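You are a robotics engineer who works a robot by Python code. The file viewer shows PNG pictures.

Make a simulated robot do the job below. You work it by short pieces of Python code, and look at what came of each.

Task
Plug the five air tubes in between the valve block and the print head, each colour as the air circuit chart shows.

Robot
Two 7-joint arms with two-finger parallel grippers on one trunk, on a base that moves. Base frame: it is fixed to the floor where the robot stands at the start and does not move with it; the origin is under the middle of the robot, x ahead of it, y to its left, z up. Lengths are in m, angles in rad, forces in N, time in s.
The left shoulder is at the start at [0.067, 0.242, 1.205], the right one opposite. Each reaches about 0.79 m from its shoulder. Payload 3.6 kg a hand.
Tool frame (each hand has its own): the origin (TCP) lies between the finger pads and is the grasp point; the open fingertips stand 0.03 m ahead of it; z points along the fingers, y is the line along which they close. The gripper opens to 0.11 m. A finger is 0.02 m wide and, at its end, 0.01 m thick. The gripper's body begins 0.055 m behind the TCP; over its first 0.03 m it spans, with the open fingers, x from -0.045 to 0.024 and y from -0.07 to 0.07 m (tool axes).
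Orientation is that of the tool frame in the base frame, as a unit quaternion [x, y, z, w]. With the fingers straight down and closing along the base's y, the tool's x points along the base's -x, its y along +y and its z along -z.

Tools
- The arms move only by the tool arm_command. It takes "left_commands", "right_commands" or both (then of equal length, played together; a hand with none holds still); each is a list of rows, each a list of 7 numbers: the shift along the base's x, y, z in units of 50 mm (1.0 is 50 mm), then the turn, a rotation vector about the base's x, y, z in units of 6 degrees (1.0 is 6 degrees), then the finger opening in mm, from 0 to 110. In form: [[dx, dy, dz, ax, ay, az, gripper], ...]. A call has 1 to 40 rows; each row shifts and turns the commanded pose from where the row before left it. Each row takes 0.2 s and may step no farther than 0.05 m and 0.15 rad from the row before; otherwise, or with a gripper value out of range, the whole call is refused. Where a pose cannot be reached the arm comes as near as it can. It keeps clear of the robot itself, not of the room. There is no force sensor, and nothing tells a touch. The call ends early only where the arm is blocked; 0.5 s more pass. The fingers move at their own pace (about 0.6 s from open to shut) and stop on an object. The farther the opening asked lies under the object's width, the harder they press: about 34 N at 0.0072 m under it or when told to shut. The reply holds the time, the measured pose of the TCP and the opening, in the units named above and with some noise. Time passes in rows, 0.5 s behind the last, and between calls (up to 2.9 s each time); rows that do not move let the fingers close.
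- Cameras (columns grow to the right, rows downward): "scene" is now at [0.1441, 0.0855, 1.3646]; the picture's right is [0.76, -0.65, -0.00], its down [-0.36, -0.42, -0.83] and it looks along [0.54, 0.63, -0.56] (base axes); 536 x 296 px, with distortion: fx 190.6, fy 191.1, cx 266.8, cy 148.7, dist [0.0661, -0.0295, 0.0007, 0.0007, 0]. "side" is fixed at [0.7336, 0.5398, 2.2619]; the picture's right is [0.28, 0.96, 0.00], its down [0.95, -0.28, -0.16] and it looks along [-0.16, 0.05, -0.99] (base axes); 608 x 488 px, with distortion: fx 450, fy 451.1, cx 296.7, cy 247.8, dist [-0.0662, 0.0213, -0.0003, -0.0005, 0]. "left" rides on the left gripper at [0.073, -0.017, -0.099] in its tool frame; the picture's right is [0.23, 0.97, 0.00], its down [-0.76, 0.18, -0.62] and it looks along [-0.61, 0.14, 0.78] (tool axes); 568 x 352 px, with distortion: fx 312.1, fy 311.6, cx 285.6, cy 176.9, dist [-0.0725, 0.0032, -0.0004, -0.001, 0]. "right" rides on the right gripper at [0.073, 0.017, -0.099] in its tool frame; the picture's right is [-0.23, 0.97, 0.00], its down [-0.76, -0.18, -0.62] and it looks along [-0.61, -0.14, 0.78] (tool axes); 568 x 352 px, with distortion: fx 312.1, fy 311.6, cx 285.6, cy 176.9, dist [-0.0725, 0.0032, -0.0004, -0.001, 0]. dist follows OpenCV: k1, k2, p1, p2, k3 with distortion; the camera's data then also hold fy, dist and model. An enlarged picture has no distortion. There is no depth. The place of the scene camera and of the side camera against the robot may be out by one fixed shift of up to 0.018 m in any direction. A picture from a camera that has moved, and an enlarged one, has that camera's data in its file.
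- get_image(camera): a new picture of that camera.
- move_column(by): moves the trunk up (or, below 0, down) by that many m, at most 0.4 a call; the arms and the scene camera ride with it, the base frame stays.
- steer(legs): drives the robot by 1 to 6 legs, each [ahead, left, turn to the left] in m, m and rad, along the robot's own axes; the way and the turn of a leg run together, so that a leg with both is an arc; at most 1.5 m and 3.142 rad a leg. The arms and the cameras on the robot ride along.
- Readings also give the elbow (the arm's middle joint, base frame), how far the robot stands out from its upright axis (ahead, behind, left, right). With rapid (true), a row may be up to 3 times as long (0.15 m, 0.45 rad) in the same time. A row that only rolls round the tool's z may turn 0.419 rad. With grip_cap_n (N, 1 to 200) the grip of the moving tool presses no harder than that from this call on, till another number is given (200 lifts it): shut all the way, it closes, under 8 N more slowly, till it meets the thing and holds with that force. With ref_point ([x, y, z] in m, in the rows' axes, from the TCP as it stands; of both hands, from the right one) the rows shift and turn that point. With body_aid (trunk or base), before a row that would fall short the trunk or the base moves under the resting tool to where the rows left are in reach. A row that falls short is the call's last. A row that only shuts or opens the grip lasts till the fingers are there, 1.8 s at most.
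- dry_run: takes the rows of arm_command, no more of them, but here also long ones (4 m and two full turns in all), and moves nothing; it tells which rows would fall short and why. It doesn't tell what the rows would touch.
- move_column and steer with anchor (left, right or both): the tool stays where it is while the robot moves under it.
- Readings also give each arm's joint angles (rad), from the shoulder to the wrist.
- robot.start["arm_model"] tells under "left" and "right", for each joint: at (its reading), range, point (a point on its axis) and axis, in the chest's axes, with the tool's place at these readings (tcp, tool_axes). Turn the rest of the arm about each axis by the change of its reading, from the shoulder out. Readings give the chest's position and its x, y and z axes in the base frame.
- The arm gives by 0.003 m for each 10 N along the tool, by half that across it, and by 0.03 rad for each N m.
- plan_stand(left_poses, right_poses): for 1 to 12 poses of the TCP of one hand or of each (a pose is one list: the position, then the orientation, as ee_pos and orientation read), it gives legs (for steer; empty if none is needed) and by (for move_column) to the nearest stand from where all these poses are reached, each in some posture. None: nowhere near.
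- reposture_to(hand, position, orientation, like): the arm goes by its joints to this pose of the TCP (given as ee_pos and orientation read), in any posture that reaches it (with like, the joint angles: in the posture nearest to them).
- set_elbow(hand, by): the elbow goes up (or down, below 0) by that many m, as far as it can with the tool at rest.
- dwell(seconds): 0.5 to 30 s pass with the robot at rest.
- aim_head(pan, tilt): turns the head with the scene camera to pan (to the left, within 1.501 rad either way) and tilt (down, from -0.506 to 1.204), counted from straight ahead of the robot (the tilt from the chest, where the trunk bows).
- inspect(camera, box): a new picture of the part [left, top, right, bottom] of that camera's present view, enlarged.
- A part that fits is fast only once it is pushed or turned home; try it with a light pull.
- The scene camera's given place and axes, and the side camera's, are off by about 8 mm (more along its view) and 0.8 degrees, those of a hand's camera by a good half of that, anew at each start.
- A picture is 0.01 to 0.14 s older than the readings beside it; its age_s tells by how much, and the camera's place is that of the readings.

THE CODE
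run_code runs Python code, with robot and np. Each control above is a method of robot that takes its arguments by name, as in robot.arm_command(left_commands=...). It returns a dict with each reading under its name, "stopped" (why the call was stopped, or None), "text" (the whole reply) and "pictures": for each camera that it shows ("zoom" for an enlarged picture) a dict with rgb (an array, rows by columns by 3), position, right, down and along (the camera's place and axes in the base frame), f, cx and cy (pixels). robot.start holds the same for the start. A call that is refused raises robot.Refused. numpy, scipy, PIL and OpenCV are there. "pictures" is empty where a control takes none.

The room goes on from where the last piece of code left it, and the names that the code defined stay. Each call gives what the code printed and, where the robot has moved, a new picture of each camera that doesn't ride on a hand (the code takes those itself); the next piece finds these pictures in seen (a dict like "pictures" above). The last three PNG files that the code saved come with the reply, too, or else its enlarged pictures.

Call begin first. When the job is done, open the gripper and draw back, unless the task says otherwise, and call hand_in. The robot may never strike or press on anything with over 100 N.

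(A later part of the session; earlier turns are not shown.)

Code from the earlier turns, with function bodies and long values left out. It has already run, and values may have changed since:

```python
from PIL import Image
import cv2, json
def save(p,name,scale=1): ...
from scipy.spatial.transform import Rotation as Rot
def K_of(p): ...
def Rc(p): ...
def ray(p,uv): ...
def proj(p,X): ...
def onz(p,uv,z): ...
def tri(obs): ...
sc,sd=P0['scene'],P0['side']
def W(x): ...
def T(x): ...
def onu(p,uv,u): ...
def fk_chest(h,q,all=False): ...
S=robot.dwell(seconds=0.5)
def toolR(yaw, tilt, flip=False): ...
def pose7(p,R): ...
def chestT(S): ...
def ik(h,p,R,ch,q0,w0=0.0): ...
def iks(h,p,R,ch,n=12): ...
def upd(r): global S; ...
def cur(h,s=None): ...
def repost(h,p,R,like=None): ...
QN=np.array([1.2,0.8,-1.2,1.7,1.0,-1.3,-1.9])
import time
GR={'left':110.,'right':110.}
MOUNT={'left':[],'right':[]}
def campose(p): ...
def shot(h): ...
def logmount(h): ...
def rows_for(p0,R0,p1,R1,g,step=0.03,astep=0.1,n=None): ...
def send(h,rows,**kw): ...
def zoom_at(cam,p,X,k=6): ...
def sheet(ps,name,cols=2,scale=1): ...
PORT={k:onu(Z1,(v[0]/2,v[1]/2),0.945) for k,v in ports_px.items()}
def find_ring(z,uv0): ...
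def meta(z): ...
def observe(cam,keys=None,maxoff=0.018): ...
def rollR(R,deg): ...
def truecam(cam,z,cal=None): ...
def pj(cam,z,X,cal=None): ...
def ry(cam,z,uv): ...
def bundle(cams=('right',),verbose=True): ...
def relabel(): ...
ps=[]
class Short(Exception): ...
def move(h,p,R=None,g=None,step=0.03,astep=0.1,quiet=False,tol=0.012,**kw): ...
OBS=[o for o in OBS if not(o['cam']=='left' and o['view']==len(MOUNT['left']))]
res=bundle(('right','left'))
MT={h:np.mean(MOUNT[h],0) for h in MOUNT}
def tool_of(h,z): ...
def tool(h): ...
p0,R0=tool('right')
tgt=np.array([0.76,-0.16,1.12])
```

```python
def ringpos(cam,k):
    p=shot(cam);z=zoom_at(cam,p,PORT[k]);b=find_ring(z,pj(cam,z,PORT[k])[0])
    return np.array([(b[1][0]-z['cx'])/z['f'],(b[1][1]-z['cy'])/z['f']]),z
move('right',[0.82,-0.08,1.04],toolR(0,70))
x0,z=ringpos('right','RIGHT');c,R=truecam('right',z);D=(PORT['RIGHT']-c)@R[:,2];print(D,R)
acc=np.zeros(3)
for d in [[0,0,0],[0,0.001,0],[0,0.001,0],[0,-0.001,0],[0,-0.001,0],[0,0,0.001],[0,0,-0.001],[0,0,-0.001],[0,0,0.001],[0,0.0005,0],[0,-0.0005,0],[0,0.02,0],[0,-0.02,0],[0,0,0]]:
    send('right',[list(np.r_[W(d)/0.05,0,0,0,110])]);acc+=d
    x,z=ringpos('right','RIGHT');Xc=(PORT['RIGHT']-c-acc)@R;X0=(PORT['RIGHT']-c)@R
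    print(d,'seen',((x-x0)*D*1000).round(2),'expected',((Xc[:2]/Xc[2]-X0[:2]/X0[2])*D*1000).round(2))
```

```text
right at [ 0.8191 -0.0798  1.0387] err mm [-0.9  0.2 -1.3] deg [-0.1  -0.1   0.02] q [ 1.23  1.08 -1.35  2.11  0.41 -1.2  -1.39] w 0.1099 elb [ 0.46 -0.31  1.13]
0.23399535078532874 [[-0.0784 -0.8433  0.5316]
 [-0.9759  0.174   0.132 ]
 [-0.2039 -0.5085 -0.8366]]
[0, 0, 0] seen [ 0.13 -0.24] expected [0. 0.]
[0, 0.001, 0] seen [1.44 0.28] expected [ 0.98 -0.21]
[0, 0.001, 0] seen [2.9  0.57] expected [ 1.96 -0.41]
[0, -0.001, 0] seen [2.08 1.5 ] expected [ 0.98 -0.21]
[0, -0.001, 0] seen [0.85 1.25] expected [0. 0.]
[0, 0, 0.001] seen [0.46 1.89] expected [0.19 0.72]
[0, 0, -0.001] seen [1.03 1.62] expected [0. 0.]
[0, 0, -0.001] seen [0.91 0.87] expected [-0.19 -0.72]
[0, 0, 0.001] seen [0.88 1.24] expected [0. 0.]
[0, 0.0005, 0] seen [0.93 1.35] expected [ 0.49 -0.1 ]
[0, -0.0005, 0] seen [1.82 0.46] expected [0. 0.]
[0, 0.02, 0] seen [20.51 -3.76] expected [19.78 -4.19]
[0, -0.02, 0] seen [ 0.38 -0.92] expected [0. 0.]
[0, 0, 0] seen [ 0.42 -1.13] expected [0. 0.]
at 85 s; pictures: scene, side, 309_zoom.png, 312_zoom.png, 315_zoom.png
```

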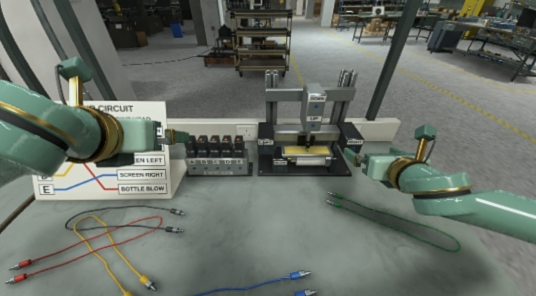

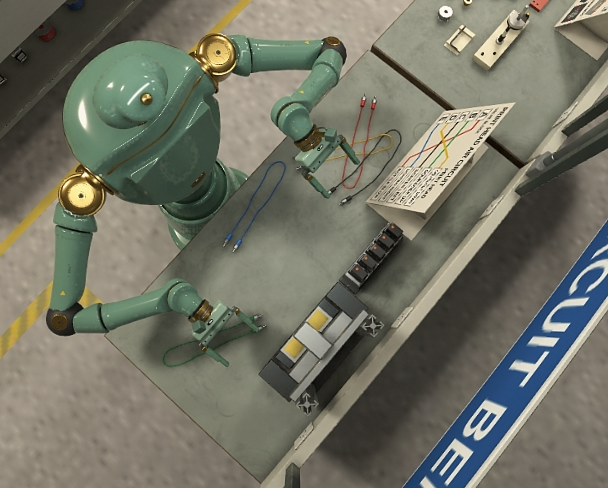

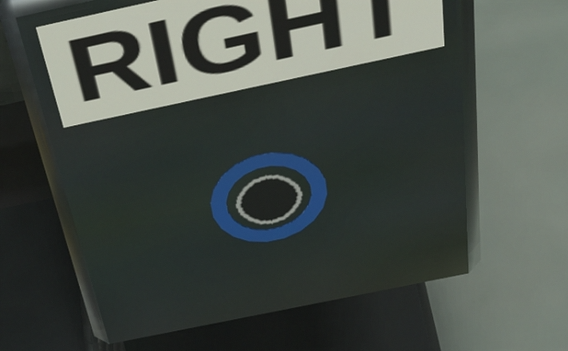

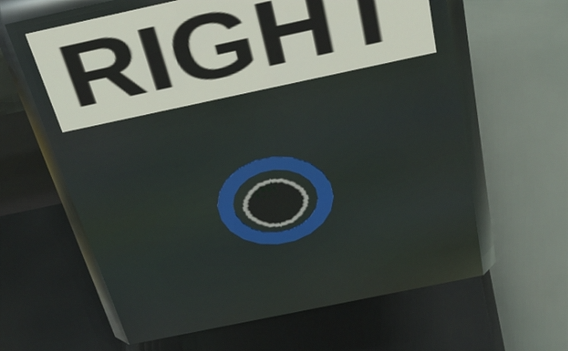

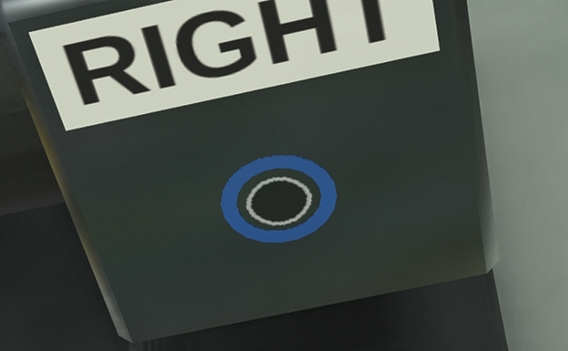

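```python
def plan(h,wps,q=None,n=6,verbose=True):
    # follow waypoints with own IK; report joint margins
    ch=chestT(S);q=np.array(S[h+'_joint angles'] if q is None else q);p0,R0=cur(h)
    for p,R in wps:
        p=np.array(p,float);rv=Rot.from_matrix(R@R0.T).as_rotvec();worst=9;emax=0
        for t in np.linspace(0,1,n+1)[1:]:
            q,e,m,el,wr=ik(h,p0+(p-p0)*t,Rot.from_rotvec(rv*t).as_matrix()@R0,ch,q,0.01);worst=min(worst,m);emax=max(emax,e)
        if verbose:print(p,'q',q.round(2),'margin',round(worst,2),'err',round(emax,4),'elb',el.round(2),'wr',wr.round(2))
        p0,R0=p,R
    return q
def dry(h,wps):
    p0,R0=cur(h);rows=[]
    for p,R in wps:
        rows+=rows_for(p0,R0,p,R,GR[h],n=1);p0,R0=np.array(p,float),R
    print(robot.dry_run(**{h+'_commands':rows})['text'])
Rv=rollR(toolR(80,90),-30);print(Rv)
wps=[([0.78,-0.05,1.12],toolR(20,70)),([0.74,0.15,1.12],Rv)]
plan('right',wps);dry('right',wps)
```

```text
[[-0.4924  0.8529  0.1736]
 [ 0.0868 -0.1504  0.9848]
 [ 0.866   0.5    -0.    ]]
[ 0.78 -0.05  1.12] q [ 1.33  1.25 -1.21  2.26  0.77 -0.87 -1.88] margin 0.26 err 0.0 elb [ 0.43 -0.33  1.17] wr [ 0.61 -0.11  1.19]
[0.74 0.15 1.12] q [ 1.26  0.83 -1.26  1.86 -0.55  0.5  -2.08] margin 0.26 err 0.0 elb [ 0.52 -0.26  1.11] wr [ 0.71 -0.04  1.12]
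every row is in reach
at 85 s; pictures: scene, side
```

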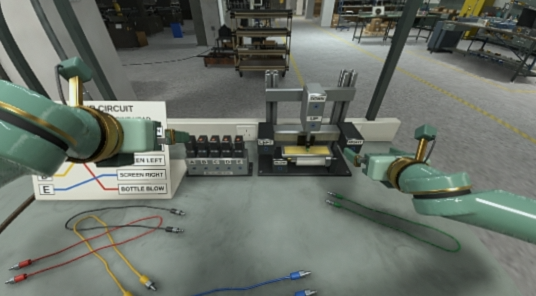

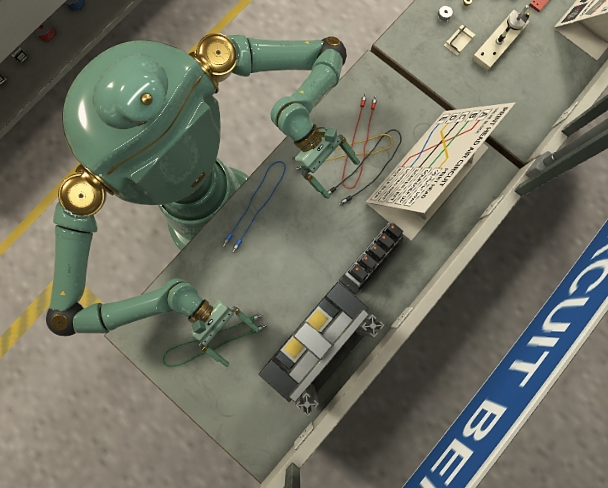

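```python
Rv=rollR(toolR(88,90),34);print(Rv)
wps=[([0.78,-0.05,1.12],toolR(20,70)),([0.74,0.20,1.12],Rv)]
plan('right',wps)
for p,R in wps:move('right',p,R,g=14)
observe('scene',maxoff=0.03)
p=shot('scene');tp,tR=cur('right')
def grid(cam,z,tp,tR,name,xs,zs,y=0,scale=2):
    im=np.asarray(z['rgb']).astype(np.uint8).copy();im=cv2.resize(im,None,fx=scale,fy=scale,interpolation=cv2.INTER_CUBIC)
    for x in xs:
        uv=(pj(cam,z,[tp+tR@[x,y,zz] for zz in (zs[0],zs[-1])])+0.5)*scale-0.5;cv2.line(im,tuple(uv[0].astype(int)),tuple(uv[1].astype(int)),(255,0,0) if abs(x)<1e-6 else (255,255,0),1,cv2.LINE_AA)
    for zz in zs:
        uv=(pj(cam,z,[tp+tR@[x,y,zz] for x in (xs[0],xs[-1])])+0.5)*scale-0.5;cv2.line(im,tuple(uv[0].astype(int)),tuple(uv[1].astype(int)),(255,0,0) if abs(zz)<1e-6 else (255,255,0),1,cv2.LINE_AA)
    Image.fromarray(im).save(name)
z=zoom_at('scene',p,tp+tR@[0.02,0,-0.1],k=2.5);grid('scene',z,tp,tR,'a.png',np.arange(-0.06,0.121,0.02),np.arange(-0.24,0.041,0.02))
z=zoom_at('scene',p,tp+tR@[0.0,0,-0.01],k=6);save(z,'b.png',2)
```

```text
[[ 0.5589  0.8285  0.0349]
 [-0.0195 -0.0289  0.9994]
 [ 0.829  -0.5592 -0.    ]]
[ 0.78 -0.05  1.12] q [ 1.33  1.25 -1.21  2.26  0.77 -0.87 -1.88] margin 0.26 err 0.0 elb [ 0.43 -0.33  1.17] wr [ 0.61 -0.11  1.19]
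[0.74 0.2  1.12] q [ 0.73  0.13 -0.31  1.73  2.06 -1.46 -2.97] margin 0.03 err 0.0 elb [ 0.51 -0.08  0.96] wr [0.73 0.01 1.12]
right at [ 0.779  -0.0499  1.1217] err mm [-1.   0.1  1.7] deg [ 0.08 -0.01 -0.02] q [ 1.44  1.26 -1.33  2.26  0.75 -0.85 -1.84] w 0.0141 elb [ 0.43 -0.33  1.18]
right at [0.7454 0.2007 1.1175] err mm [ 5.4  0.7 -2.5] deg [0.09 0.29 0.04] q [ 0.75  0.16 -0.35  1.7   2.08 -1.4  -3.01] w 0.0141 elb [ 0.51 -0.09  0.97]
scene ['A', 'B', 'C', 'D', 'E', 'BLOW', 'UP']
at 89 s; pictures: scene, side, a.png, b.png
```

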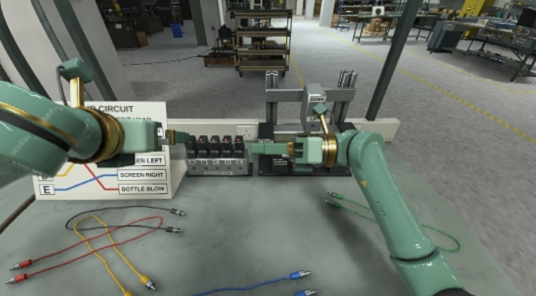

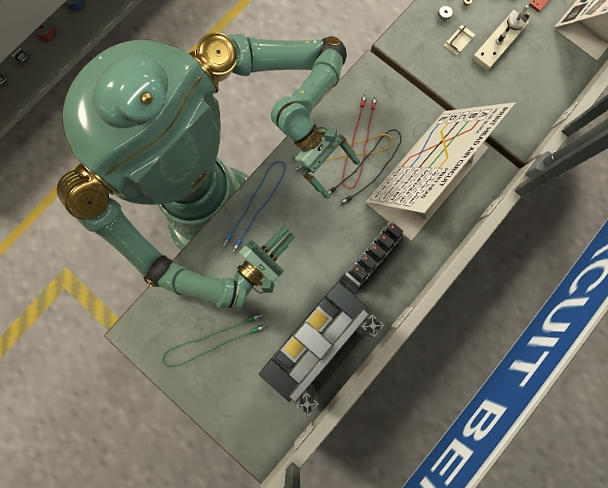

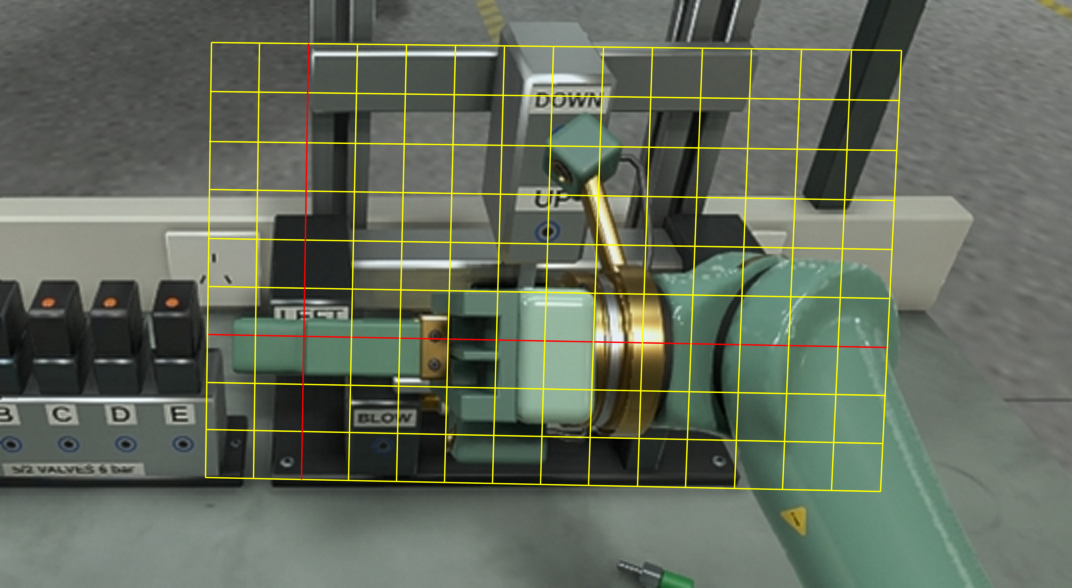

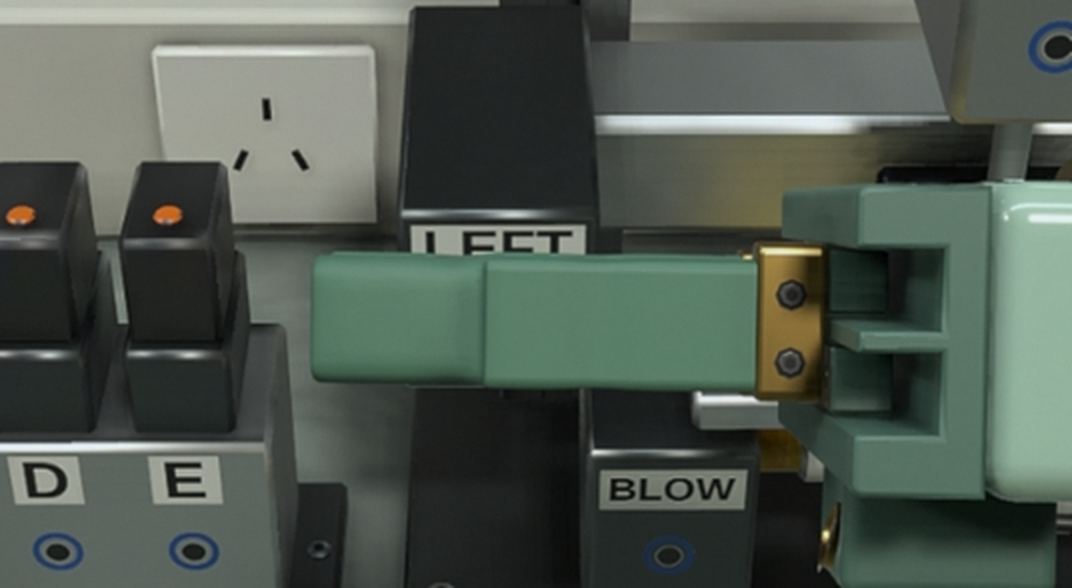

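```python
move('right',[0.78,-0.05,1.10],toolR(30,65),g=60)
GP=np.array([0.812,-0.025,0.855])
VG=[]
for pp,R in [([0.80,-0.04,0.95],toolR(60,45)),([0.78,-0.04,0.95],toolR(0,70)),([0.78,-0.06,0.95],toolR(10,20))]:
    if R[2,2]<-0.9: pp=[0.76,-0.04,0.95];R=toolR(-20,45)
    move('right',pp,R);p=logmount('right');VG.append(zoom_at('right',p,GP,k=3))
sheet(VG+[p],'a.png')
```

```text
right at [ 0.778  -0.0494  1.1027] err mm [-2.   0.6  2.7] deg [-0.38 -0.02  0.06] q [ 0.56  0.67 -0.08  2.17  1.35 -1.46 -2.67] w 0.0601 elb [ 0.44 -0.24  0.99]
right at [ 0.789  -0.044   1.0314] err mm [-11.   -4.   81.4] deg [  7.44  -7.82 -16.54] q [ 0.64  0.85 -0.35  1.96  1.56 -1.24 -3.  ] w 0.0601 elb [ 0.44 -0.27  1.02]
time_s: 93.4
left_ee_pos: [0.3957, 0.7557, 1.1487]
left_orientation: [0.852, 0.249, 0.442, -0.13]
left_grip_width: 0.1097
left_joint angles: [1.297, 0.927, -0.871, 2.379, 1.422, -2.068, -1.321]
left_elbow: [0.0636, 0.8426, 1.1376]
right_ee_pos: [0.6877, 0.3892, 1.0314]
right_orientation: [0.693, 0.549, 0.375, -0.278]
right_grip_width: 0.0601
right_joint angles: [0.635, 0.848, -0.346, 1.958, 1.555, -1.243, -3.005]
right_elbow: [0.5137, 0.0071, 1.0234]
right hand out of reach, approached as far as the arm can: row 4 (row 4: joint 7 at its end (1 is at the shoulder); short by 0.018 m and 0.07 rad)
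right joints allow a turn about the tool's z of: [5.934, 0.0]
trunk travel left (down, up): [-0.318, 0.445]
robot x, y, heading: [0.0931, 0.3003, 0.562]
stands out: [0.597, 0.312, 0.551, 0.548]
chest position: [0.1387, 0.3234, 1.2032]
chest axes: [[0.8375, 0.53, -0.1331], [-0.5347, 0.845, -0.0002], [0.1124, 0.0713, 0.9911]]
head pan, tilt: [0.002, 0.649]
Traceback (most recent call last):
  File "code22", line 7, in <module>
    move('right',pp,R);p=logmount('right');VG.append(zoom_at('right',p,GP,k=3))
    ~~~~^^^^^^^^^^^^^^
  File "code17", line 11, in move
    if bad: print(r['text']);raise Short()
                             ^^^^^^^^^^^^^
Short
at 93 s; pictures: scene, side
```

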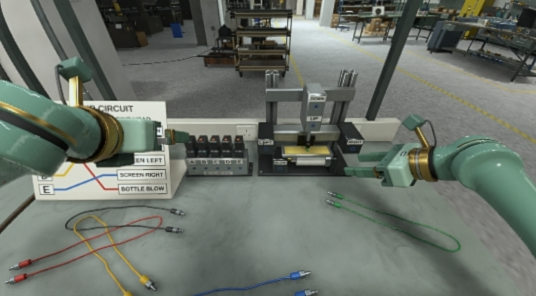

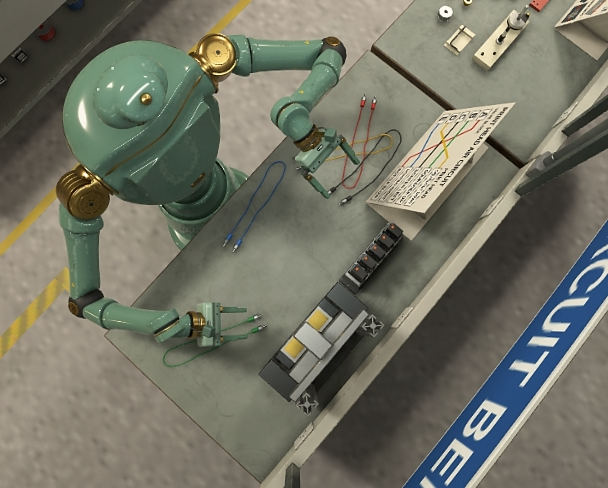

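```python
ch=chestT(S)
Q2=np.array([1.2,0.8,-1.2,1.7,-2.1,1.3,1.3])
tests={'right':[([0.79,-0.04,0.88],62,45),([0.87,0.06,1.09],0,45),([0.87,0.15,0.92],0,45),([0.87,-0.08,1.0],0,45),([0.87,0.29,0.92],0,45),([0.87,0.41,0.92],0,45),([0.6,0.11,0.88],-65,0),([0.7,0.11,0.88],0,0),([0.7,0.11,0.88],0,45),([0.85,0.25,0.95],80,70)],
'left':[([0.716,0.48,0.88],-90,45),([0.87,0.45,0.92],0,45),([0.87,0.2,1.0],0,45),([0.87,0.15,0.92],0,45),([0.87,0.06,1.15],0,45),([0.57,0.48,0.88],-135,0),([0.6,0.76,0.88],125,0),([0.6,0.76,0.88],-55,0),([0.7,0.35,0.88],0,0),([0.6,0.13,0.88],-65,45),([0.85,0.3,0.95],-80,70)]}
for h in tests:
    for p,yw,tl in tests[h]:
        print(h,p,yw,tl)
        for q0 in (QN,Q2):
            q,e,m,el,wr=ik(h,p,toolR(yw,tl),ch,q0,0.1);print('    ',q.round(2),round(e,3),round(m,2),el.round(2))
```

```text
right [0.79, -0.04, 0.88] 62 45
     [ 0.52  0.31  0.01  1.54  1.58 -1.85 -3.  ] 0.11 0.0 [ 0.45 -0.14  0.94]
     [ 1.08  0.96 -1.28  1.54 -1.56  0.82 -1.05] 0.0 0.97 [ 0.48 -0.28  1.09]
right [0.87, 0.06, 1.09] 0 45
     [ 1.55  0.54 -1.29  1.7   1.29 -1.71 -1.52] 0.0 0.81 [ 0.59 -0.18  1.17]
     [ 1.97  0.54 -1.85  1.7  -2.51  1.33  0.98] 0.0 0.35 [ 0.58 -0.18  1.27]
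right [0.87, 0.15, 0.92] 0 45
     [ 1.2   0.25 -1.32  1.43  0.79 -1.51 -1.49] 0.0 0.65 [ 0.58 -0.1   1.06]
     [ 1.66  0.21 -2.    1.43 -2.77  1.2   1.33] 0.0 0.09 [ 0.62 -0.09  1.18]
right [0.87, -0.08, 1.0] 0 45
     [ 1.28  0.87 -1.2   1.73  1.08 -1.32 -1.85] 0.0 0.78 [ 0.51 -0.27  1.12]
     [ 1.55  0.9  -1.58  1.73 -2.68  1.16  0.76] 0.0 0.19 [ 0.52 -0.27  1.17]
right [0.87, 0.29, 0.92] 0 45
     [ 1.26 -0.21 -1.36  0.94  0.72 -1.45 -1.48] 0.0 0.19 [0.58 0.05 1.08]
     [ 1.63 -0.26 -2.06  0.94 -2.54  1.16  1.29] 0.0 0.14 [0.6  0.06 1.17]
right [0.87, 0.41, 0.92] 0 45
     [ 1.46 -0.4  -1.2   0.04  0.52 -0.85 -1.82] 0.283 0.0 [0.58 0.1  1.14]
     [ 1.3  -0.4  -1.93  0.04 -2.33  0.95  0.72] 0.284 0.0 [0.56 0.1  1.08]
right [0.6, 0.11, 0.88] -65 0
     [ 1.36  0.52 -1.66  2.08  1.75 -1.81  0.14] 0.0 0.43 [ 0.58 -0.18  1.1 ]
     [ 1.5   0.5  -1.8   2.08 -2.39  1.65  2.27] 0.0 0.43 [ 0.59 -0.17  1.14]
right [0.7, 0.11, 0.88] 0 0
     [ 1.33  0.44 -1.5   1.7   1.8  -1.84 -1.31] 0.0 0.81 [ 0.58 -0.15  1.09]
     [ 1.65  0.4  -1.92  1.7  -2.08  1.43  0.91] 0.0 0.64 [ 0.61 -0.14  1.17]
right [0.7, 0.11, 0.88] 0 45
     [ 0.76  0.48 -1.23  2.09  0.62 -1.93 -1.25] 0.0 0.43 [ 0.49 -0.16  0.97]
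     [ 2.02 -0.07 -2.56  2.09 -2.86  1.31  2.32] 0.027 0.0 [ 0.61 -0.01  1.27]
right [0.85, 0.25, 0.95] 80 70
     [ 0.87 -0.16 -0.18  1.    1.57 -1.49 -3.  ] 0.192 0.0 [0.54 0.01 0.99]
     [ 1.18  0.22 -1.2   0.99 -1.2   0.85 -1.53] 0.0 0.62 [ 0.58 -0.09  1.06]
left [0.716, 0.48, 0.88] -90 45
     [ 0.55  0.24  0.31  1.48  2.41 -2.86 -3.  ] 0.072 0.0 [0.46 0.52 0.94]
     [ 1.    1.07 -1.18  1.5  -1.42  1.29 -1.83] 0.0 1.01 [0.45 0.7  1.1 ]
left [0.87, 0.45, 0.92] 0 45
     [ 1.14  0.8  -1.25  1.66  0.86 -1.2  -1.79] 0.0 0.85 [0.52 0.64 1.08]
     [ 1.37  0.82 -1.57  1.66 -2.86  1.09  0.91] 0.001 0.0 [0.53 0.65 1.12]
left [0.87, 0.2, 1.0] 0 45
     [ 1.39  0.17 -1.36  1.44  1.02 -1.69 -1.39] 0.0 0.57 [0.61 0.46 1.11]
     [ 1.86  0.12 -2.01  1.44 -2.57  1.27  1.29] 0.0 0.3 [0.62 0.45 1.24]
left [0.87, 0.15, 0.92] 0 45
     [ 1.24 -0.02 -1.35  1.17  0.76 -1.52 -1.45] 0.0 0.38 [0.59 0.4  1.07]
     [ 1.67 -0.08 -2.06  1.17 -2.63  1.19  1.36] 0.0 0.24 [0.62 0.39 1.18]
left [0.87, 0.06, 1.15] 0 45
     [ 1.76 -0.34 -1.3   0.82  1.26 -1.74 -1.49] 0.0 0.06 [0.6  0.31 1.22]
     [ 2.06 -0.35 -1.9   0.82 -2.15  1.39  0.88] 0.0 0.05 [0.58 0.3  1.29]
left [0.57, 0.48, 0.88] -135 0
     [ 0.21  0.68 -0.24  2.31  2.3  -2.86 -3.  ] 0.098 0.0 [0.36 0.63 0.96]
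     [ 0.06  0.71 -0.05  2.42 -2.86  2.58  3.  ] 0.194 0.0 [0.32 0.64 0.96]
left [0.6, 0.76, 0.88] 125 0
     [ 0.55  1.59 -0.86  1.65  1.93 -1.33 -0.51] 0.0 0.86 [0.34 0.75 1.19]
     [ 0.57  1.59 -0.88  1.65 -1.96  1.33  1.88] 0.0 0.86 [0.34 0.75 1.19]
left [0.6, 0.76, 0.88] -55 0
     [ 0.91  1.59 -1.21  1.65  1.92 -1.34 -3.  ] 0.129 0.0 [0.34 0.75 1.19]
     [ 0.7   1.59 -1.01  1.65 -1.97  1.34 -1.26] 0.0 0.87 [0.34 0.75 1.19]
left [0.7, 0.35, 0.88] 0 0
     [ 1.29  0.65 -1.46  1.8   1.8  -1.83 -1.41] 0.0 0.71 [0.56 0.6  1.1 ]
     [ 1.62  0.62 -1.89  1.8  -2.15  1.46  0.81] 0.0 0.68 [0.58 0.6  1.17]
left [0.6, 0.13, 0.88] -65 45
     [ 1.18  0.42 -1.73  2.1   0.71 -1.05 -2.04] 0.0 0.42 [0.57 0.54 1.05]
     [ 1.15  0.43 -1.69  2.1  -2.86  1.07  0.49] 0.033 0.0 [0.56 0.54 1.04]
left [0.85, 0.3, 0.95] -80 70
     [ 0.89 -0.19  0.49  1.11  1.57 -2.23 -3.  ] 0.163 0.0 [0.54 0.39 0.99]
     [ 1.1   0.55 -1.06  1.11 -1.2   1.12 -1.72] 0.0 0.95 [0.55 0.58 1.05]
at 93 s; pictures: none, as the robot has not moved
```

```python
move('right',[0.78,-0.06,1.05],toolR(10,55))
r=upd(robot.set_elbow(hand='right',by=0.12));print(T(S['right_elbow']),S['right_joint angles'])
VG=[]
for pp,R in [([0.80,-0.04,0.94],toolR(25,45)),([0.75,-0.04,0.95],toolR(0,72)),([0.80,-0.03,0.94],toolR(-20,12))]:
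    move('right',pp,R);p=logmount('right');VG.append(zoom_at('right',p,GP,k=3))
sheet(VG+[p],'a.png')
```

```text
right at [ 0.7784 -0.0607  1.0512] err mm [-1.6 -0.7  1.2] deg [ 0.32 -0.17  0.04] q [ 0.62  0.79 -0.38  2.22  1.03 -1.59 -2.1 ] w 0.0601 elb [ 0.44 -0.26  1.01]
[ 0.4443 -0.3172  1.1306] [1.145, 1.134, -1.08, 2.217, 0.956, -1.251, -1.798]
right at [ 0.802  -0.0385  0.941 ] err mm [2.  1.5 1. ] deg [-0.24  0.07 -0.21] q [ 1.09  1.   -1.21  1.91  1.07 -0.96 -2.3 ] w 0.0601 elb [ 0.47 -0.29  1.1 ]
right at [ 0.7482 -0.044   0.9496] err mm [-1.8 -4.  -0.4] deg [-0.05 -0.24  0.5 ] q [ 0.57  0.96 -1.    2.21 -0.   -1.26 -1.39] w 0.0601 elb [ 0.41 -0.29  1.03]
right at [ 0.8002 -0.0291  0.938 ] err mm [ 0.2  0.9 -2. ] deg [ 0.24  0.26 -0.45] q [ 1.08  0.56 -0.88  1.59  1.63 -2.21 -1.29] w 0.0601 elb [ 0.54 -0.19  1.05]
at 102 s; pictures: scene, side, a.png
```

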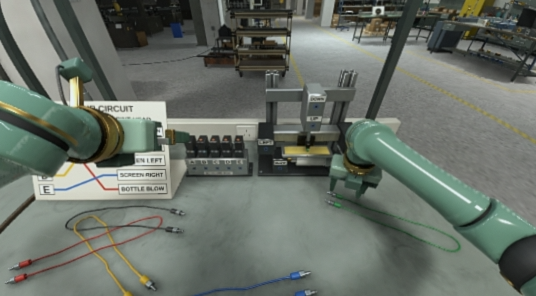

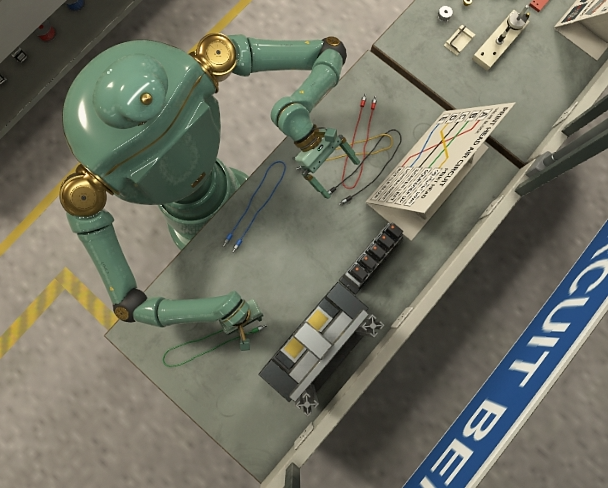

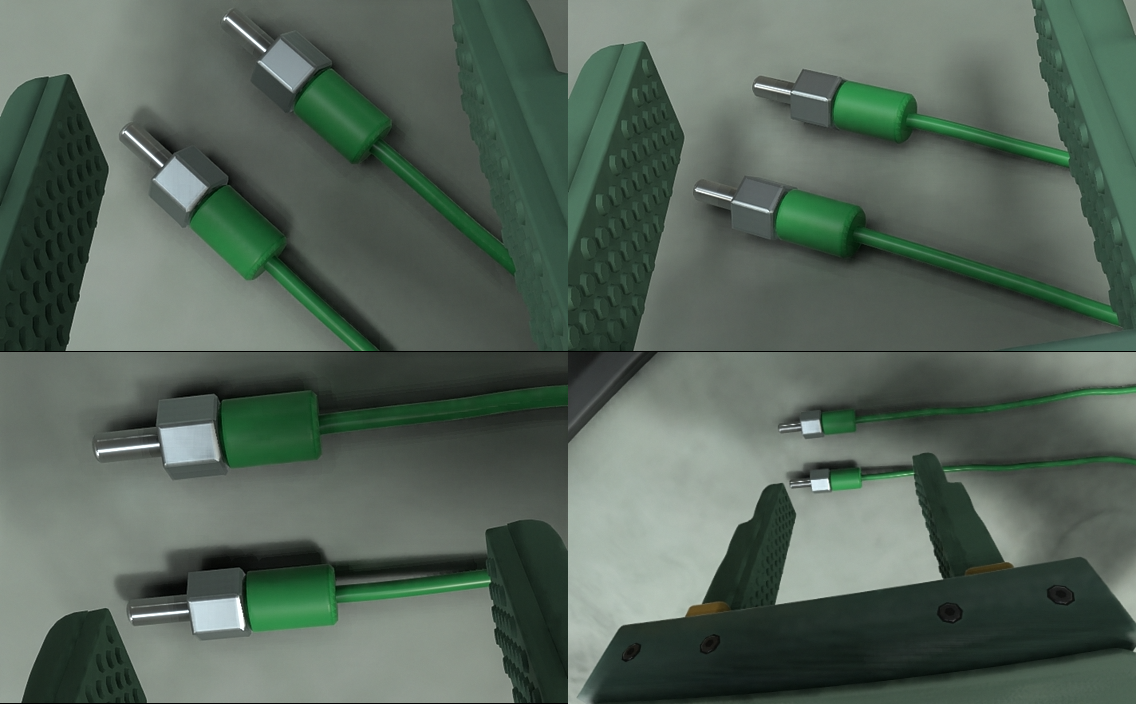

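```python
def tri2(obs):
    A=np.zeros((3,3));b=np.zeros(3);rs=[ry(c,z,uv) for c,z,uv in obs]
    for o,v in rs:
        M=np.eye(3)-np.outer(v,v);A+=M;b+=M@o
    X=np.linalg.solve(A,b)
    return X,np.round([1000*np.linalg.norm(np.cross(v,X-o)) for o,v in rs],2)
for tips,rears in [([(124,128),(128,188),(128,261)],[(272,263),(288,235),(337,243)]),([(226,13),(186,85),(94,97)],[(377,147),(341,121),(321,72)])]:
    a,e1=tri2([('right',z,u) for z,u in zip(VG,tips)]);b,e2=tri2([('right',z,u) for z,u in zip(VG,rears)])
    print(a,b,e1,e2,np.linalg.norm(a-b),np.degrees(np.arctan2(*(a-b)[1::-1])))
z=VG[2];c,R=truecam('right',z);D=((a+b)/2-c)@R[:,2];print('mm/px',D/z['f']*1000)
p=shot('right');z=zoom_at('right',p,(a+b)/2,k=6);save(z,'a.png',2);print(D/z['f']*1000/2)
```

```text
[0.8158 0.0139 0.8567] [ 0.794  -0.0286  0.856 ] [0.91 1.12 0.81] [1.1  1.27 0.52] 0.047799362905744686 62.8807912393999
[ 0.8481 -0.0023  0.8565] [ 0.8262 -0.0451  0.8558] [0.78 1.25 0.68] [1.16 1.32 0.8 ] 0.04803869958440654 62.88959938780121
mm/px 0.2078090448762453
0.052599958107966714
at 102 s; pictures: a.png
```

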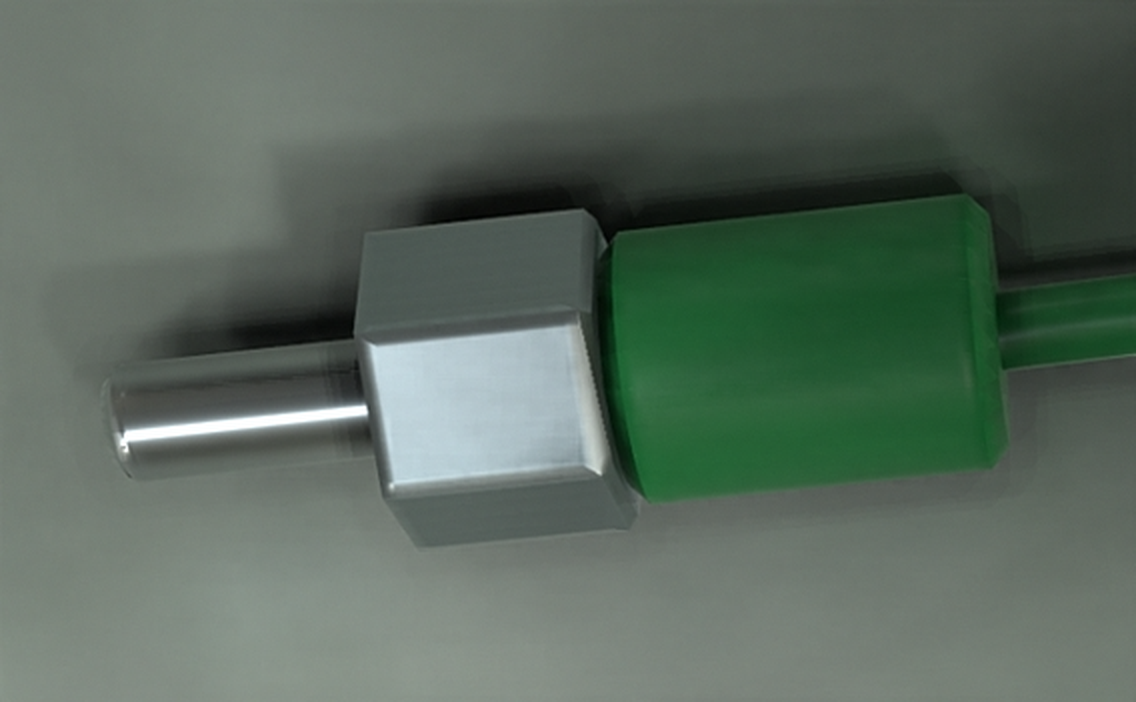

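```python
from scipy.ndimage import map_coordinates
from scipy.optimize import minimize
ZA=0.8562; ZT=0.8488
def unit(v): v=np.array(v,float);return v/np.linalg.norm(v)
def dirv(yaw,pitch=0): y,p=np.radians([yaw,pitch]);return np.array([np.cos(y)*np.cos(p),np.sin(y)*np.cos(p),np.sin(p)])
def yawpitch(d): return np.degrees(np.arctan2(d[1],d[0])),np.degrees(np.arcsin(d[2]))
def plug_edges(c,tip,d,parts='stem sleeve tip rear'):
    # 3D outline points and outward steps, seen from c
    v=unit(tip-0.02*d-c);n=unit(np.cross(d,v));m=np.cross(n,d);m=m*np.sign(m@v) # m: away from the camera
    Pp=[];N=[]
    if 'stem' in parts:
        for s in np.linspace(0.0015,0.0095,9):
            for sg in(1,-1):Pp.append(tip-s*d+sg*0.003*n);N.append(sg*n)
    if 'sleeve' in parts:
        for s in np.linspace(0.031,0.046,14):
            for sg in(1,-1):Pp.append(tip-s*d+sg*0.0071*n);N.append(sg*n)
    away=(d@v)>0
    if 'tip' in parts:
        for a in np.linspace(-0.9,0.9,7):
            Pp.append(tip-0.0003*d+0.0027*(np.sin(a)*n+np.cos(a)*m*(-1 if away else 1)));N.append(d)
    if 'rear' in parts:
        for a in list(np.linspace(-1.1,-0.45,5))+list(np.linspace(0.45,1.1,5)):
            Pp.append(tip-0.0476*d+0.0066*(np.sin(a)*n+np.cos(a)*m*(1 if away else -1)));N.append(-d)
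    return np.array(Pp),np.array(N)
def grads(z,sig):
    im=np.asarray(z['rgb']).astype(np.float32);im=np.log(im+25)
    im=cv2.GaussianBlur(im,(0,0),sig)
    return cv2.Sobel(im,cv2.CV_32F,1,0)/8*sig,cv2.Sobel(im,cv2.CV_32F,0,1)/8*sig
def escore(cam,z,G,tip,d,parts,cR):
    c,R=cR;Pp,N=plug_edges(c,tip,d,parts)
    def pr(X):Xc=(X-c)@R;return Xc[:,:2]/Xc[:,2:]*z['f']+[z['cx'],z['cy']]
    uv=pr(Pp);nn=pr(Pp+0.0005*N)-uv;nn/=np.linalg.norm(nn,axis=1)[:,None]+1e-9
    mx=uv[:,0].astype(np.float32)[None];my=uv[:,1].astype(np.float32)[None]
    gx=cv2.remap(G[0],mx,my,cv2.INTER_LINEAR)[0];gy=cv2.remap(G[1],mx,my,cv2.INTER_LINEAR)[0]
    g=np.linalg.norm(gx*nn[:,:1]+gy*nn[:,1:],axis=1)
    return np.mean(np.sqrt(g+0.01))
def overlay(cam,z,tip=None,d=None,extra=(),scale=1):
    im=np.asarray(z['rgb']).astype(np.uint8).copy()
    if scale!=1:im=cv2.resize(im,None,fx=scale,fy=scale,interpolation=cv2.INTER_CUBIC)
    def dots(X,col):
        for uv in (pj(cam,z,X)+0.5)*scale-0.5:
            if np.abs(uv).max()<5000:cv2.circle(im,tuple(int(round(t*16)) for t in uv),18,col,-1,cv2.LINE_AA,4)
    if tip is not None:dots(plug_edges(truecam(cam,z)[0],tip,d)[0],(255,0,255))
    for X in extra:dots(np.atleast_2d(X),(255,255,0))
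    return im
def fit_table(cam,z,ctr,yaw,span=0.008,dyaw=20,parts='stem sleeve tip rear',zz=None):
    # ctr: middle of the sleeve (37.5 mm behind the tip)
    zz=ZA if zz is None else zz
    cR=truecam(cam,z);mm=((np.r_[ctr[:2],zz]-cR[0])@cR[1][:,2])/z['f']*1000
    def sc(x,G):d=dirv(x[2]);return escore(cam,z,G,np.r_[x[:2]/1000,zz]+0.0375*d,d,parts,cR)
    G=grads(z,max(1,0.7/mm));c0=np.array(ctr[:2])*1000;g=np.arange(-span*1000,span*1000+.1,1.0)
    cand=sorted([(-sc(np.array([c0[0]+a,c0[1]+b,yaw+y]),G),c0[0]+a,c0[1]+b,yaw+y) for a in g for b in g for y in np.arange(-dyaw,dyaw+.1,4)])[:6]
    G2=grads(z,max(1,0.22/mm));out=[]
    for cd in cand:
        x=np.array(cd[1:])
        for GG in(G,G2):
            s=minimize(lambda x:-sc(x,GG),x,method='Nelder-Mead',options=dict(initial_simplex=np.r_[[x],x+np.diag([.4,.4,1.])],xatol=0.02,fatol=1e-5));x=s.x
        out.append((s.fun,x))
    f,x=min(out,key=lambda o:o[0]);return np.r_[x[:2]/1000,zz],x[2],-f
t0=time.time();ims=[]
for z in VG:
    c,y,s=fit_table('right',z,[0.80,-0.022],58);print(c,y,s);ims.append(overlay('right',z,c+0.0375*dirv(y),dirv(y)))
print(time.time()-t0);sheet(ims,'a.png')
```

```text
[ 0.7988 -0.02    0.8562] 60.64956276019371 0.3725921002317663
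[ 0.7983 -0.019   0.8562] 66.45406040134793 0.33878483119218294
[ 0.7994 -0.0197  0.8562] 62.890715183445565 0.4167012910110746
12.107019424438477
at 102 s; pictures: a.png
```

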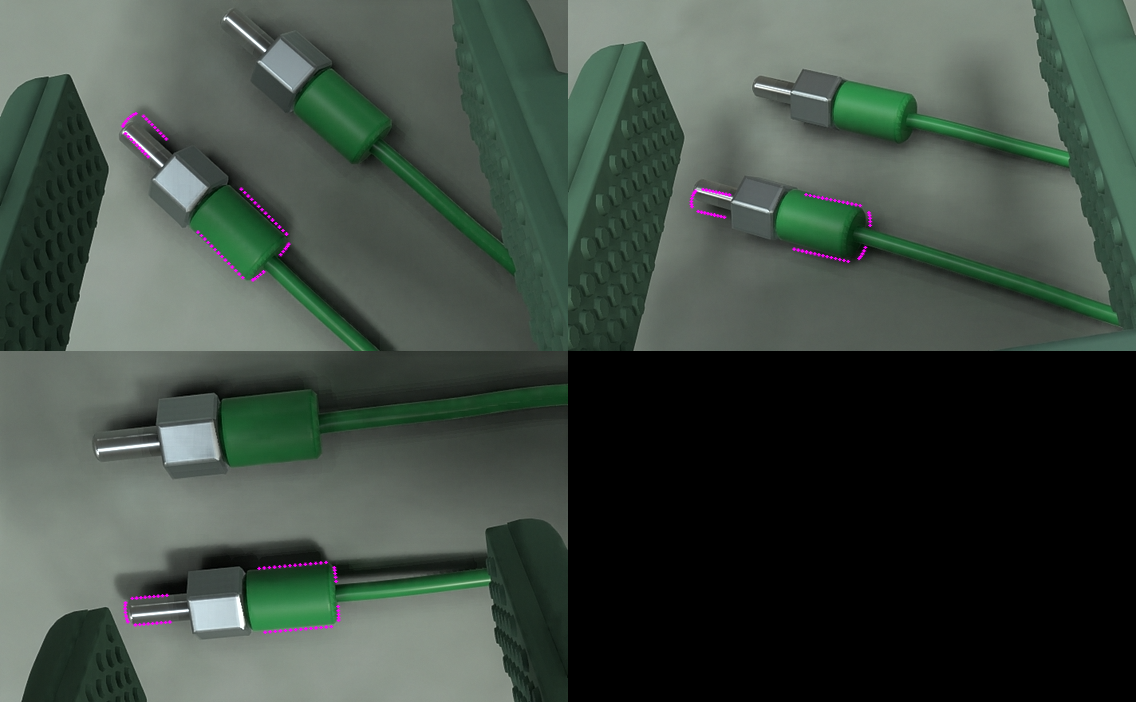

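```python
move('right',[0.74,-0.06,1.08],toolR(0,35))
sA=shot('scene')
r=upd(robot.steer(legs=[[0,0.2,0]]));print(T(S['robot x, y, heading'][:2]+[0]),np.degrees(S['robot x, y, heading'][2]))
move('left',[0.66,0.72,1.2],toolR(0,30))
upd(robot.aim_head(pan=0,tilt=0.75))
sB=shot('scene');save(sB,'a.png',2)
```

```text
right at [ 0.74   -0.0596  1.079 ] err mm [-0.   0.4 -1. ] deg [-0.58 -0.26  0.15] q [ 1.09  0.88 -0.7   2.21  1.67 -2.19 -1.45] w 0.0601 elb [ 0.49 -0.27  1.1 ]
[0.2432 0.3949 0.    ] 32.20022808635227
left at [0.6597 0.7217 1.2006] err mm [-0.3  1.7  0.6] deg [-0.49 -0.16 -0.13] q [ 1.6   1.28 -0.81  2.24  2.34 -2.24 -1.44] w 0.1097 elb [0.43 0.93 1.21]
at 108 s; pictures: scene, side, a.png
```

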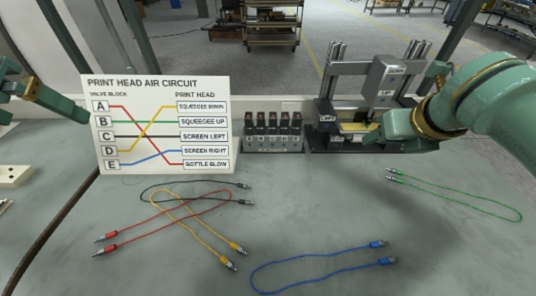

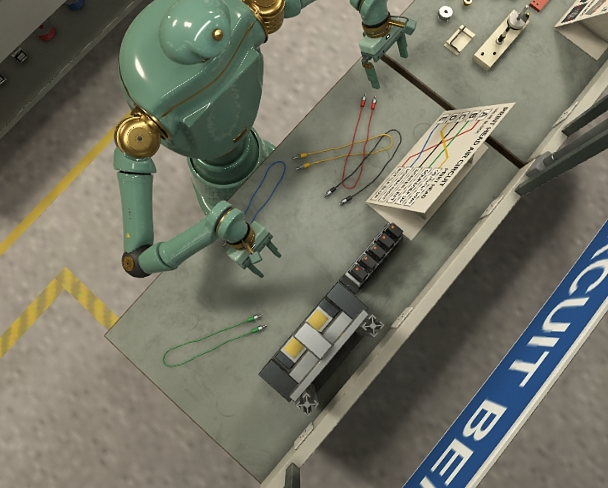

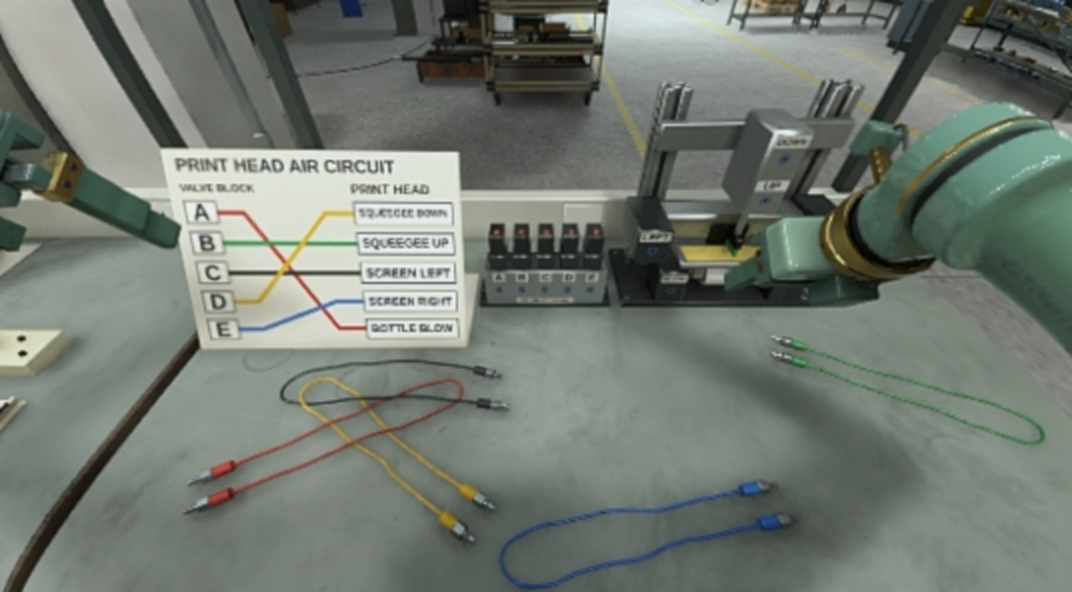

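```python
observe('scene',maxoff=0.03)
res=bundle(('right','left','scene'))
for n,a,b in [('chart br',(467/2,346/2),(367,204)),('chart tr',(459/2,151/2),(425,221)),('chart tl',(161/2,149/2),(516,102))]:
    print(n,tri2([('scene',sB,a),('side',sd,b)]))
def ontab(cam,z,uv,zz=None):
    o,v=ry(cam,z,uv);return o+v*((ZA if zz is None else zz)-o[2])/v[2]
print(ontab('scene',sB,(467/2,346/2),ZT))
for n,uv in [('b1 tip',(509,406)),('b1 rear',(476,403)),('b2 tip',(501,376)),('b2 rear',(472,369))]:print(n,ontab('scene',sB,np.array(uv)/2))
wps=[([0.70,0.25,1.05],toolR(-45,10)),([0.716,0.45,0.97],toolR(-90,0)),([0.716,0.45,0.88],toolR(-90,0)),([0.76,0.28,0.90],toolR(0,0)),([0.74,0.28,0.88],toolR(0,45)),([0.87,0.2,1.0],toolR(0,45)),([0.87,0.45,0.92],toolR(0,45))]
plan('right',wps);dry('right',wps)
```

```text
scene ['A', 'B', 'C', 'D', 'E', 'LEFT', 'BLOW', 'UP', 'DOWN']
A [0.9269 0.4486 0.8954] [2.33 0.81 2.14] 2
B [0.927  0.4084 0.8952] [0.39 0.23 0.3 ] 10
C [0.9277 0.3691 0.8944] [0.57 0.37 0.56] 6
D [0.9262 0.3285 0.8955] [0.35 0.18 0.25] 11
E [0.926  0.2886 0.8954] [0.33 0.16 0.22] 14
LEFT [0.9258 0.1986 0.9785] [0.38 0.15 0.17] 10
BLOW [0.9252 0.1486 0.8934] [0.31 0.15 0.21] 14
UP [0.9243 0.0587 1.0653] [0.28 0.15 0.21] 8
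DOWN [0.9246 0.0586 1.1255] [0.32 0.18 0.23] 3
RIGHT [ 0.924  -0.081   0.9781] [0.3  0.19 0.3 ] 3
right [ 0.0002 -0.0001 -0.0024  0.0043  0.0074 -0.0037] [0.0003 0.0004 0.0002 0.0008 0.0007 0.0007]
left [ 0.0024  0.0015 -0.0074  0.0122  0.0088 -0.0045] [0.0006 0.0006 0.0003 0.0015 0.0014 0.0011]
scene [-0.0031 -0.0022  0.0056  0.0027  0.0034  0.0025] [0.0019 0.0021 0.0005 0.0032 0.0027 0.001 ]
rms px 2.3825029330238103 max 7.738569945411712
chart br (array([0.8343, 0.495 , 0.8521]), array([5.12, 5.12]))
chart tr (array([0.9923, 0.4887, 1.109 ]), array([11.15, 11.15]))
chart tl (array([0.9755, 0.91  , 1.1185]), array([0.58, 0.58]))
[0.8388 0.501  0.8488]
b1 tip [0.7217 0.4259 0.8562]
b1 rear [0.7271 0.4735 0.8562]
b2 tip [0.773  0.4402 0.8562]
b2 rear [0.7865 0.486  0.8562]
[0.7  0.25 1.05] q [ 1.87  0.58 -1.66  1.94  2.2  -1.98 -0.37] margin 0.33 err 0.0 elb [0.58 0.   1.25] wr [0.68 0.27 1.24]
[0.716 0.45  0.97 ] q [ 1.61 -0.   -1.59  1.34  2.07 -1.86  0.35] margin 0.4 err 0.0 elb [0.62 0.18 1.17] wr [0.72 0.45 1.16]
[0.716 0.45  0.88 ] q [ 1.33 -0.03 -1.49  1.24  1.78 -1.85  0.27] margin 0.37 err 0.0 elb [0.6  0.19 1.09] wr [0.72 0.45 1.07]
[0.76 0.28 0.9 ] q [ 1.32  0.41 -1.37  1.48  1.84 -1.93 -1.49] margin 0.46 err 0.0 elb [0.59 0.05 1.1 ] wr [0.76 0.28 1.09]
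[0.74 0.28 0.88] q [ 1.03  0.58 -1.44  2.    0.71 -1.72 -1.18] margin 0.52 err 0.0 elb [0.53 0.   1.03] wr [0.61 0.28 1.01]
[0.87 0.2  1.  ] q [ 1.3   0.67 -1.24  1.73  1.04 -1.5  -1.65] margin 0.53 err 0.0 elb [ 0.55 -0.02  1.11] wr [0.74 0.2  1.13]
[0.87 0.45 0.92] q [ 1.25 -0.08 -1.39  1.1   0.77 -1.49 -1.44] margin 0.33 err 0.0 elb [0.59 0.2  1.07] wr [0.74 0.45 1.05]
every row is in reach
at 108 s; pictures: scene, side, 368_zoom.png, 369_zoom.png, 370_zoom.png
```

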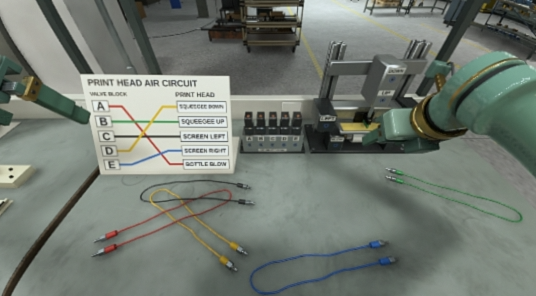

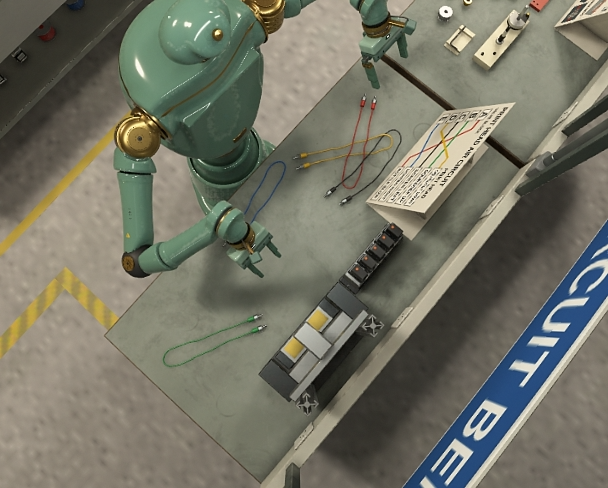

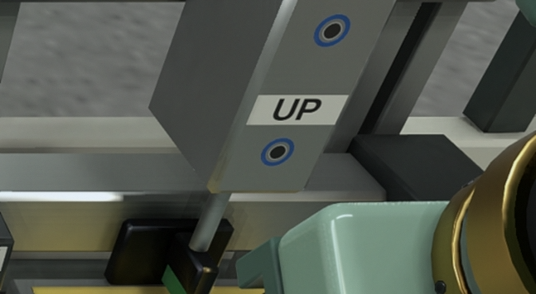

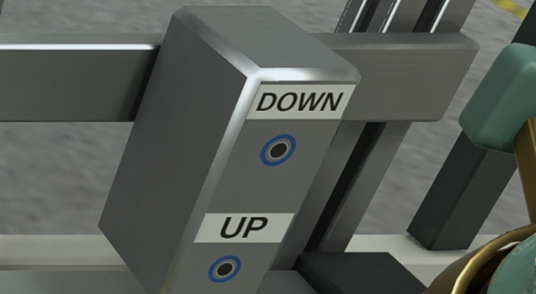

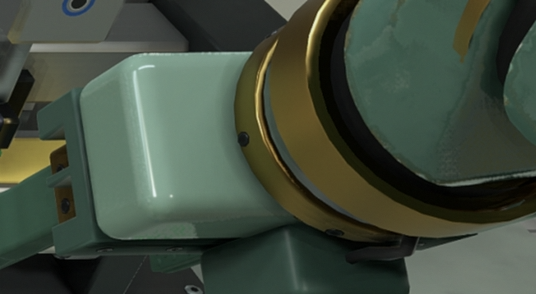

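```python
for i,k in enumerate('EDCBA'):PORT[k]=np.array([0.9262,0.2886+0.04*i,0.8955])
CMD={}
def meas(h):
    a,Ra=cur(h);b,Rb=tool(h)
    return 0.3*a+0.7*b,Rot.from_matrix(np.array([Ra,Rb])).mean([0.3,0.7]).as_matrix()
def sync(h):
    upd(robot.dwell(seconds=0.5));CMD[h]=meas(h)
def go(h,p=None,R=None,g=None,step=0.025,astep=0.1,tol=0.012,quiet=False,settle=1,**kw):
    p0,R0=CMD[h];p=p0 if p is None else np.array(p,float);R=R0 if R is None else R
    if g is not None:GR[h]=float(g)
    rows=rows_for(p0,R0,p,R,GR[h],step,astep)+[[0,0,0,0,0,0,GR[h]]]*settle
    r=send(h,rows,**kw);CMD[h]=(p,R)
    p1,R1=meas(h);ea=np.degrees(Rot.from_matrix(R1@R.T).as_rotvec())
    short='out of reach' in r['text']
    bad=np.linalg.norm(p1-p)>tol or np.linalg.norm(ea)>3 or r.get('stopped') or short
    if not quiet or bad:print(h,p1,'err',((p1-p)*1000).round(1),'deg',ea.round(1),'q',np.round(S[h+'_joint angles'],2),'w',S[h+'_grip_width'],'elb',T(S[h+'_elbow']).round(2))
    if bad: print(r['text']);sync(h);raise Short()
    return r
def grip(h,g,**kw):
    GR[h]=float(g);r=send(h,[[0,0,0,0,0,0,GR[h]]]*2,**kw);print(h,'grip',S[h+'_grip_width']);return r
sync('right');sync('left')
go('right',[0.70,0.25,1.05],toolR(-45,10),g=44)
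go('right',[0.726,0.463,1.0],toolR(-96,0))
go('right',[0.726,0.463,0.93],toolR(-96,0))
def look_table(h,ctr,yaw,name='a.png',span=0.006,dyaw=12,k=3,**kw):
    p=shot(h);ctr=np.r_[ctr[:2],ZA];z=zoom_at(h,p,ctr+0.012*dirv(yaw),k=k)
    c,y,s=fit_table(h,z,ctr,yaw,span,dyaw,**kw);print('plug',c,round(y,1),'score',round(s,3))
    sheet([p,overlay(h,z,c+0.0375*dirv(y),dirv(y))],name);return c,y
c,y=look_table('right',[0.726,0.463],-96)
```

```text
right [0.6987 0.2508 1.0487] err [-1.3  0.8 -1.3] deg [-0.4 -0.  -0.2] q [ 1.63  0.57 -1.37  1.94  2.27 -2.33 -0.17] w 0.0443 elb [0.59 0.   1.19]
right [0.7261 0.4643 0.9999] err [ 0.1  1.3 -0.1] deg [-0.1  0.  -0.1] q [ 1.61 -0.06 -1.48  1.25  2.12 -2.    0.49] w 0.0443 elb [0.62 0.2  1.18]
right [0.726  0.4646 0.9292] err [ 0.   1.6 -0.8] deg [-0.2  0.1 -0.1] q [ 1.46 -0.08 -1.5   1.2   1.92 -1.91  0.41] w 0.0443 elb [0.61 0.2  1.13]
plug [0.7269 0.4602 0.8562] -99.5 score 0.353
at 115 s; pictures: scene, side, a.png
```

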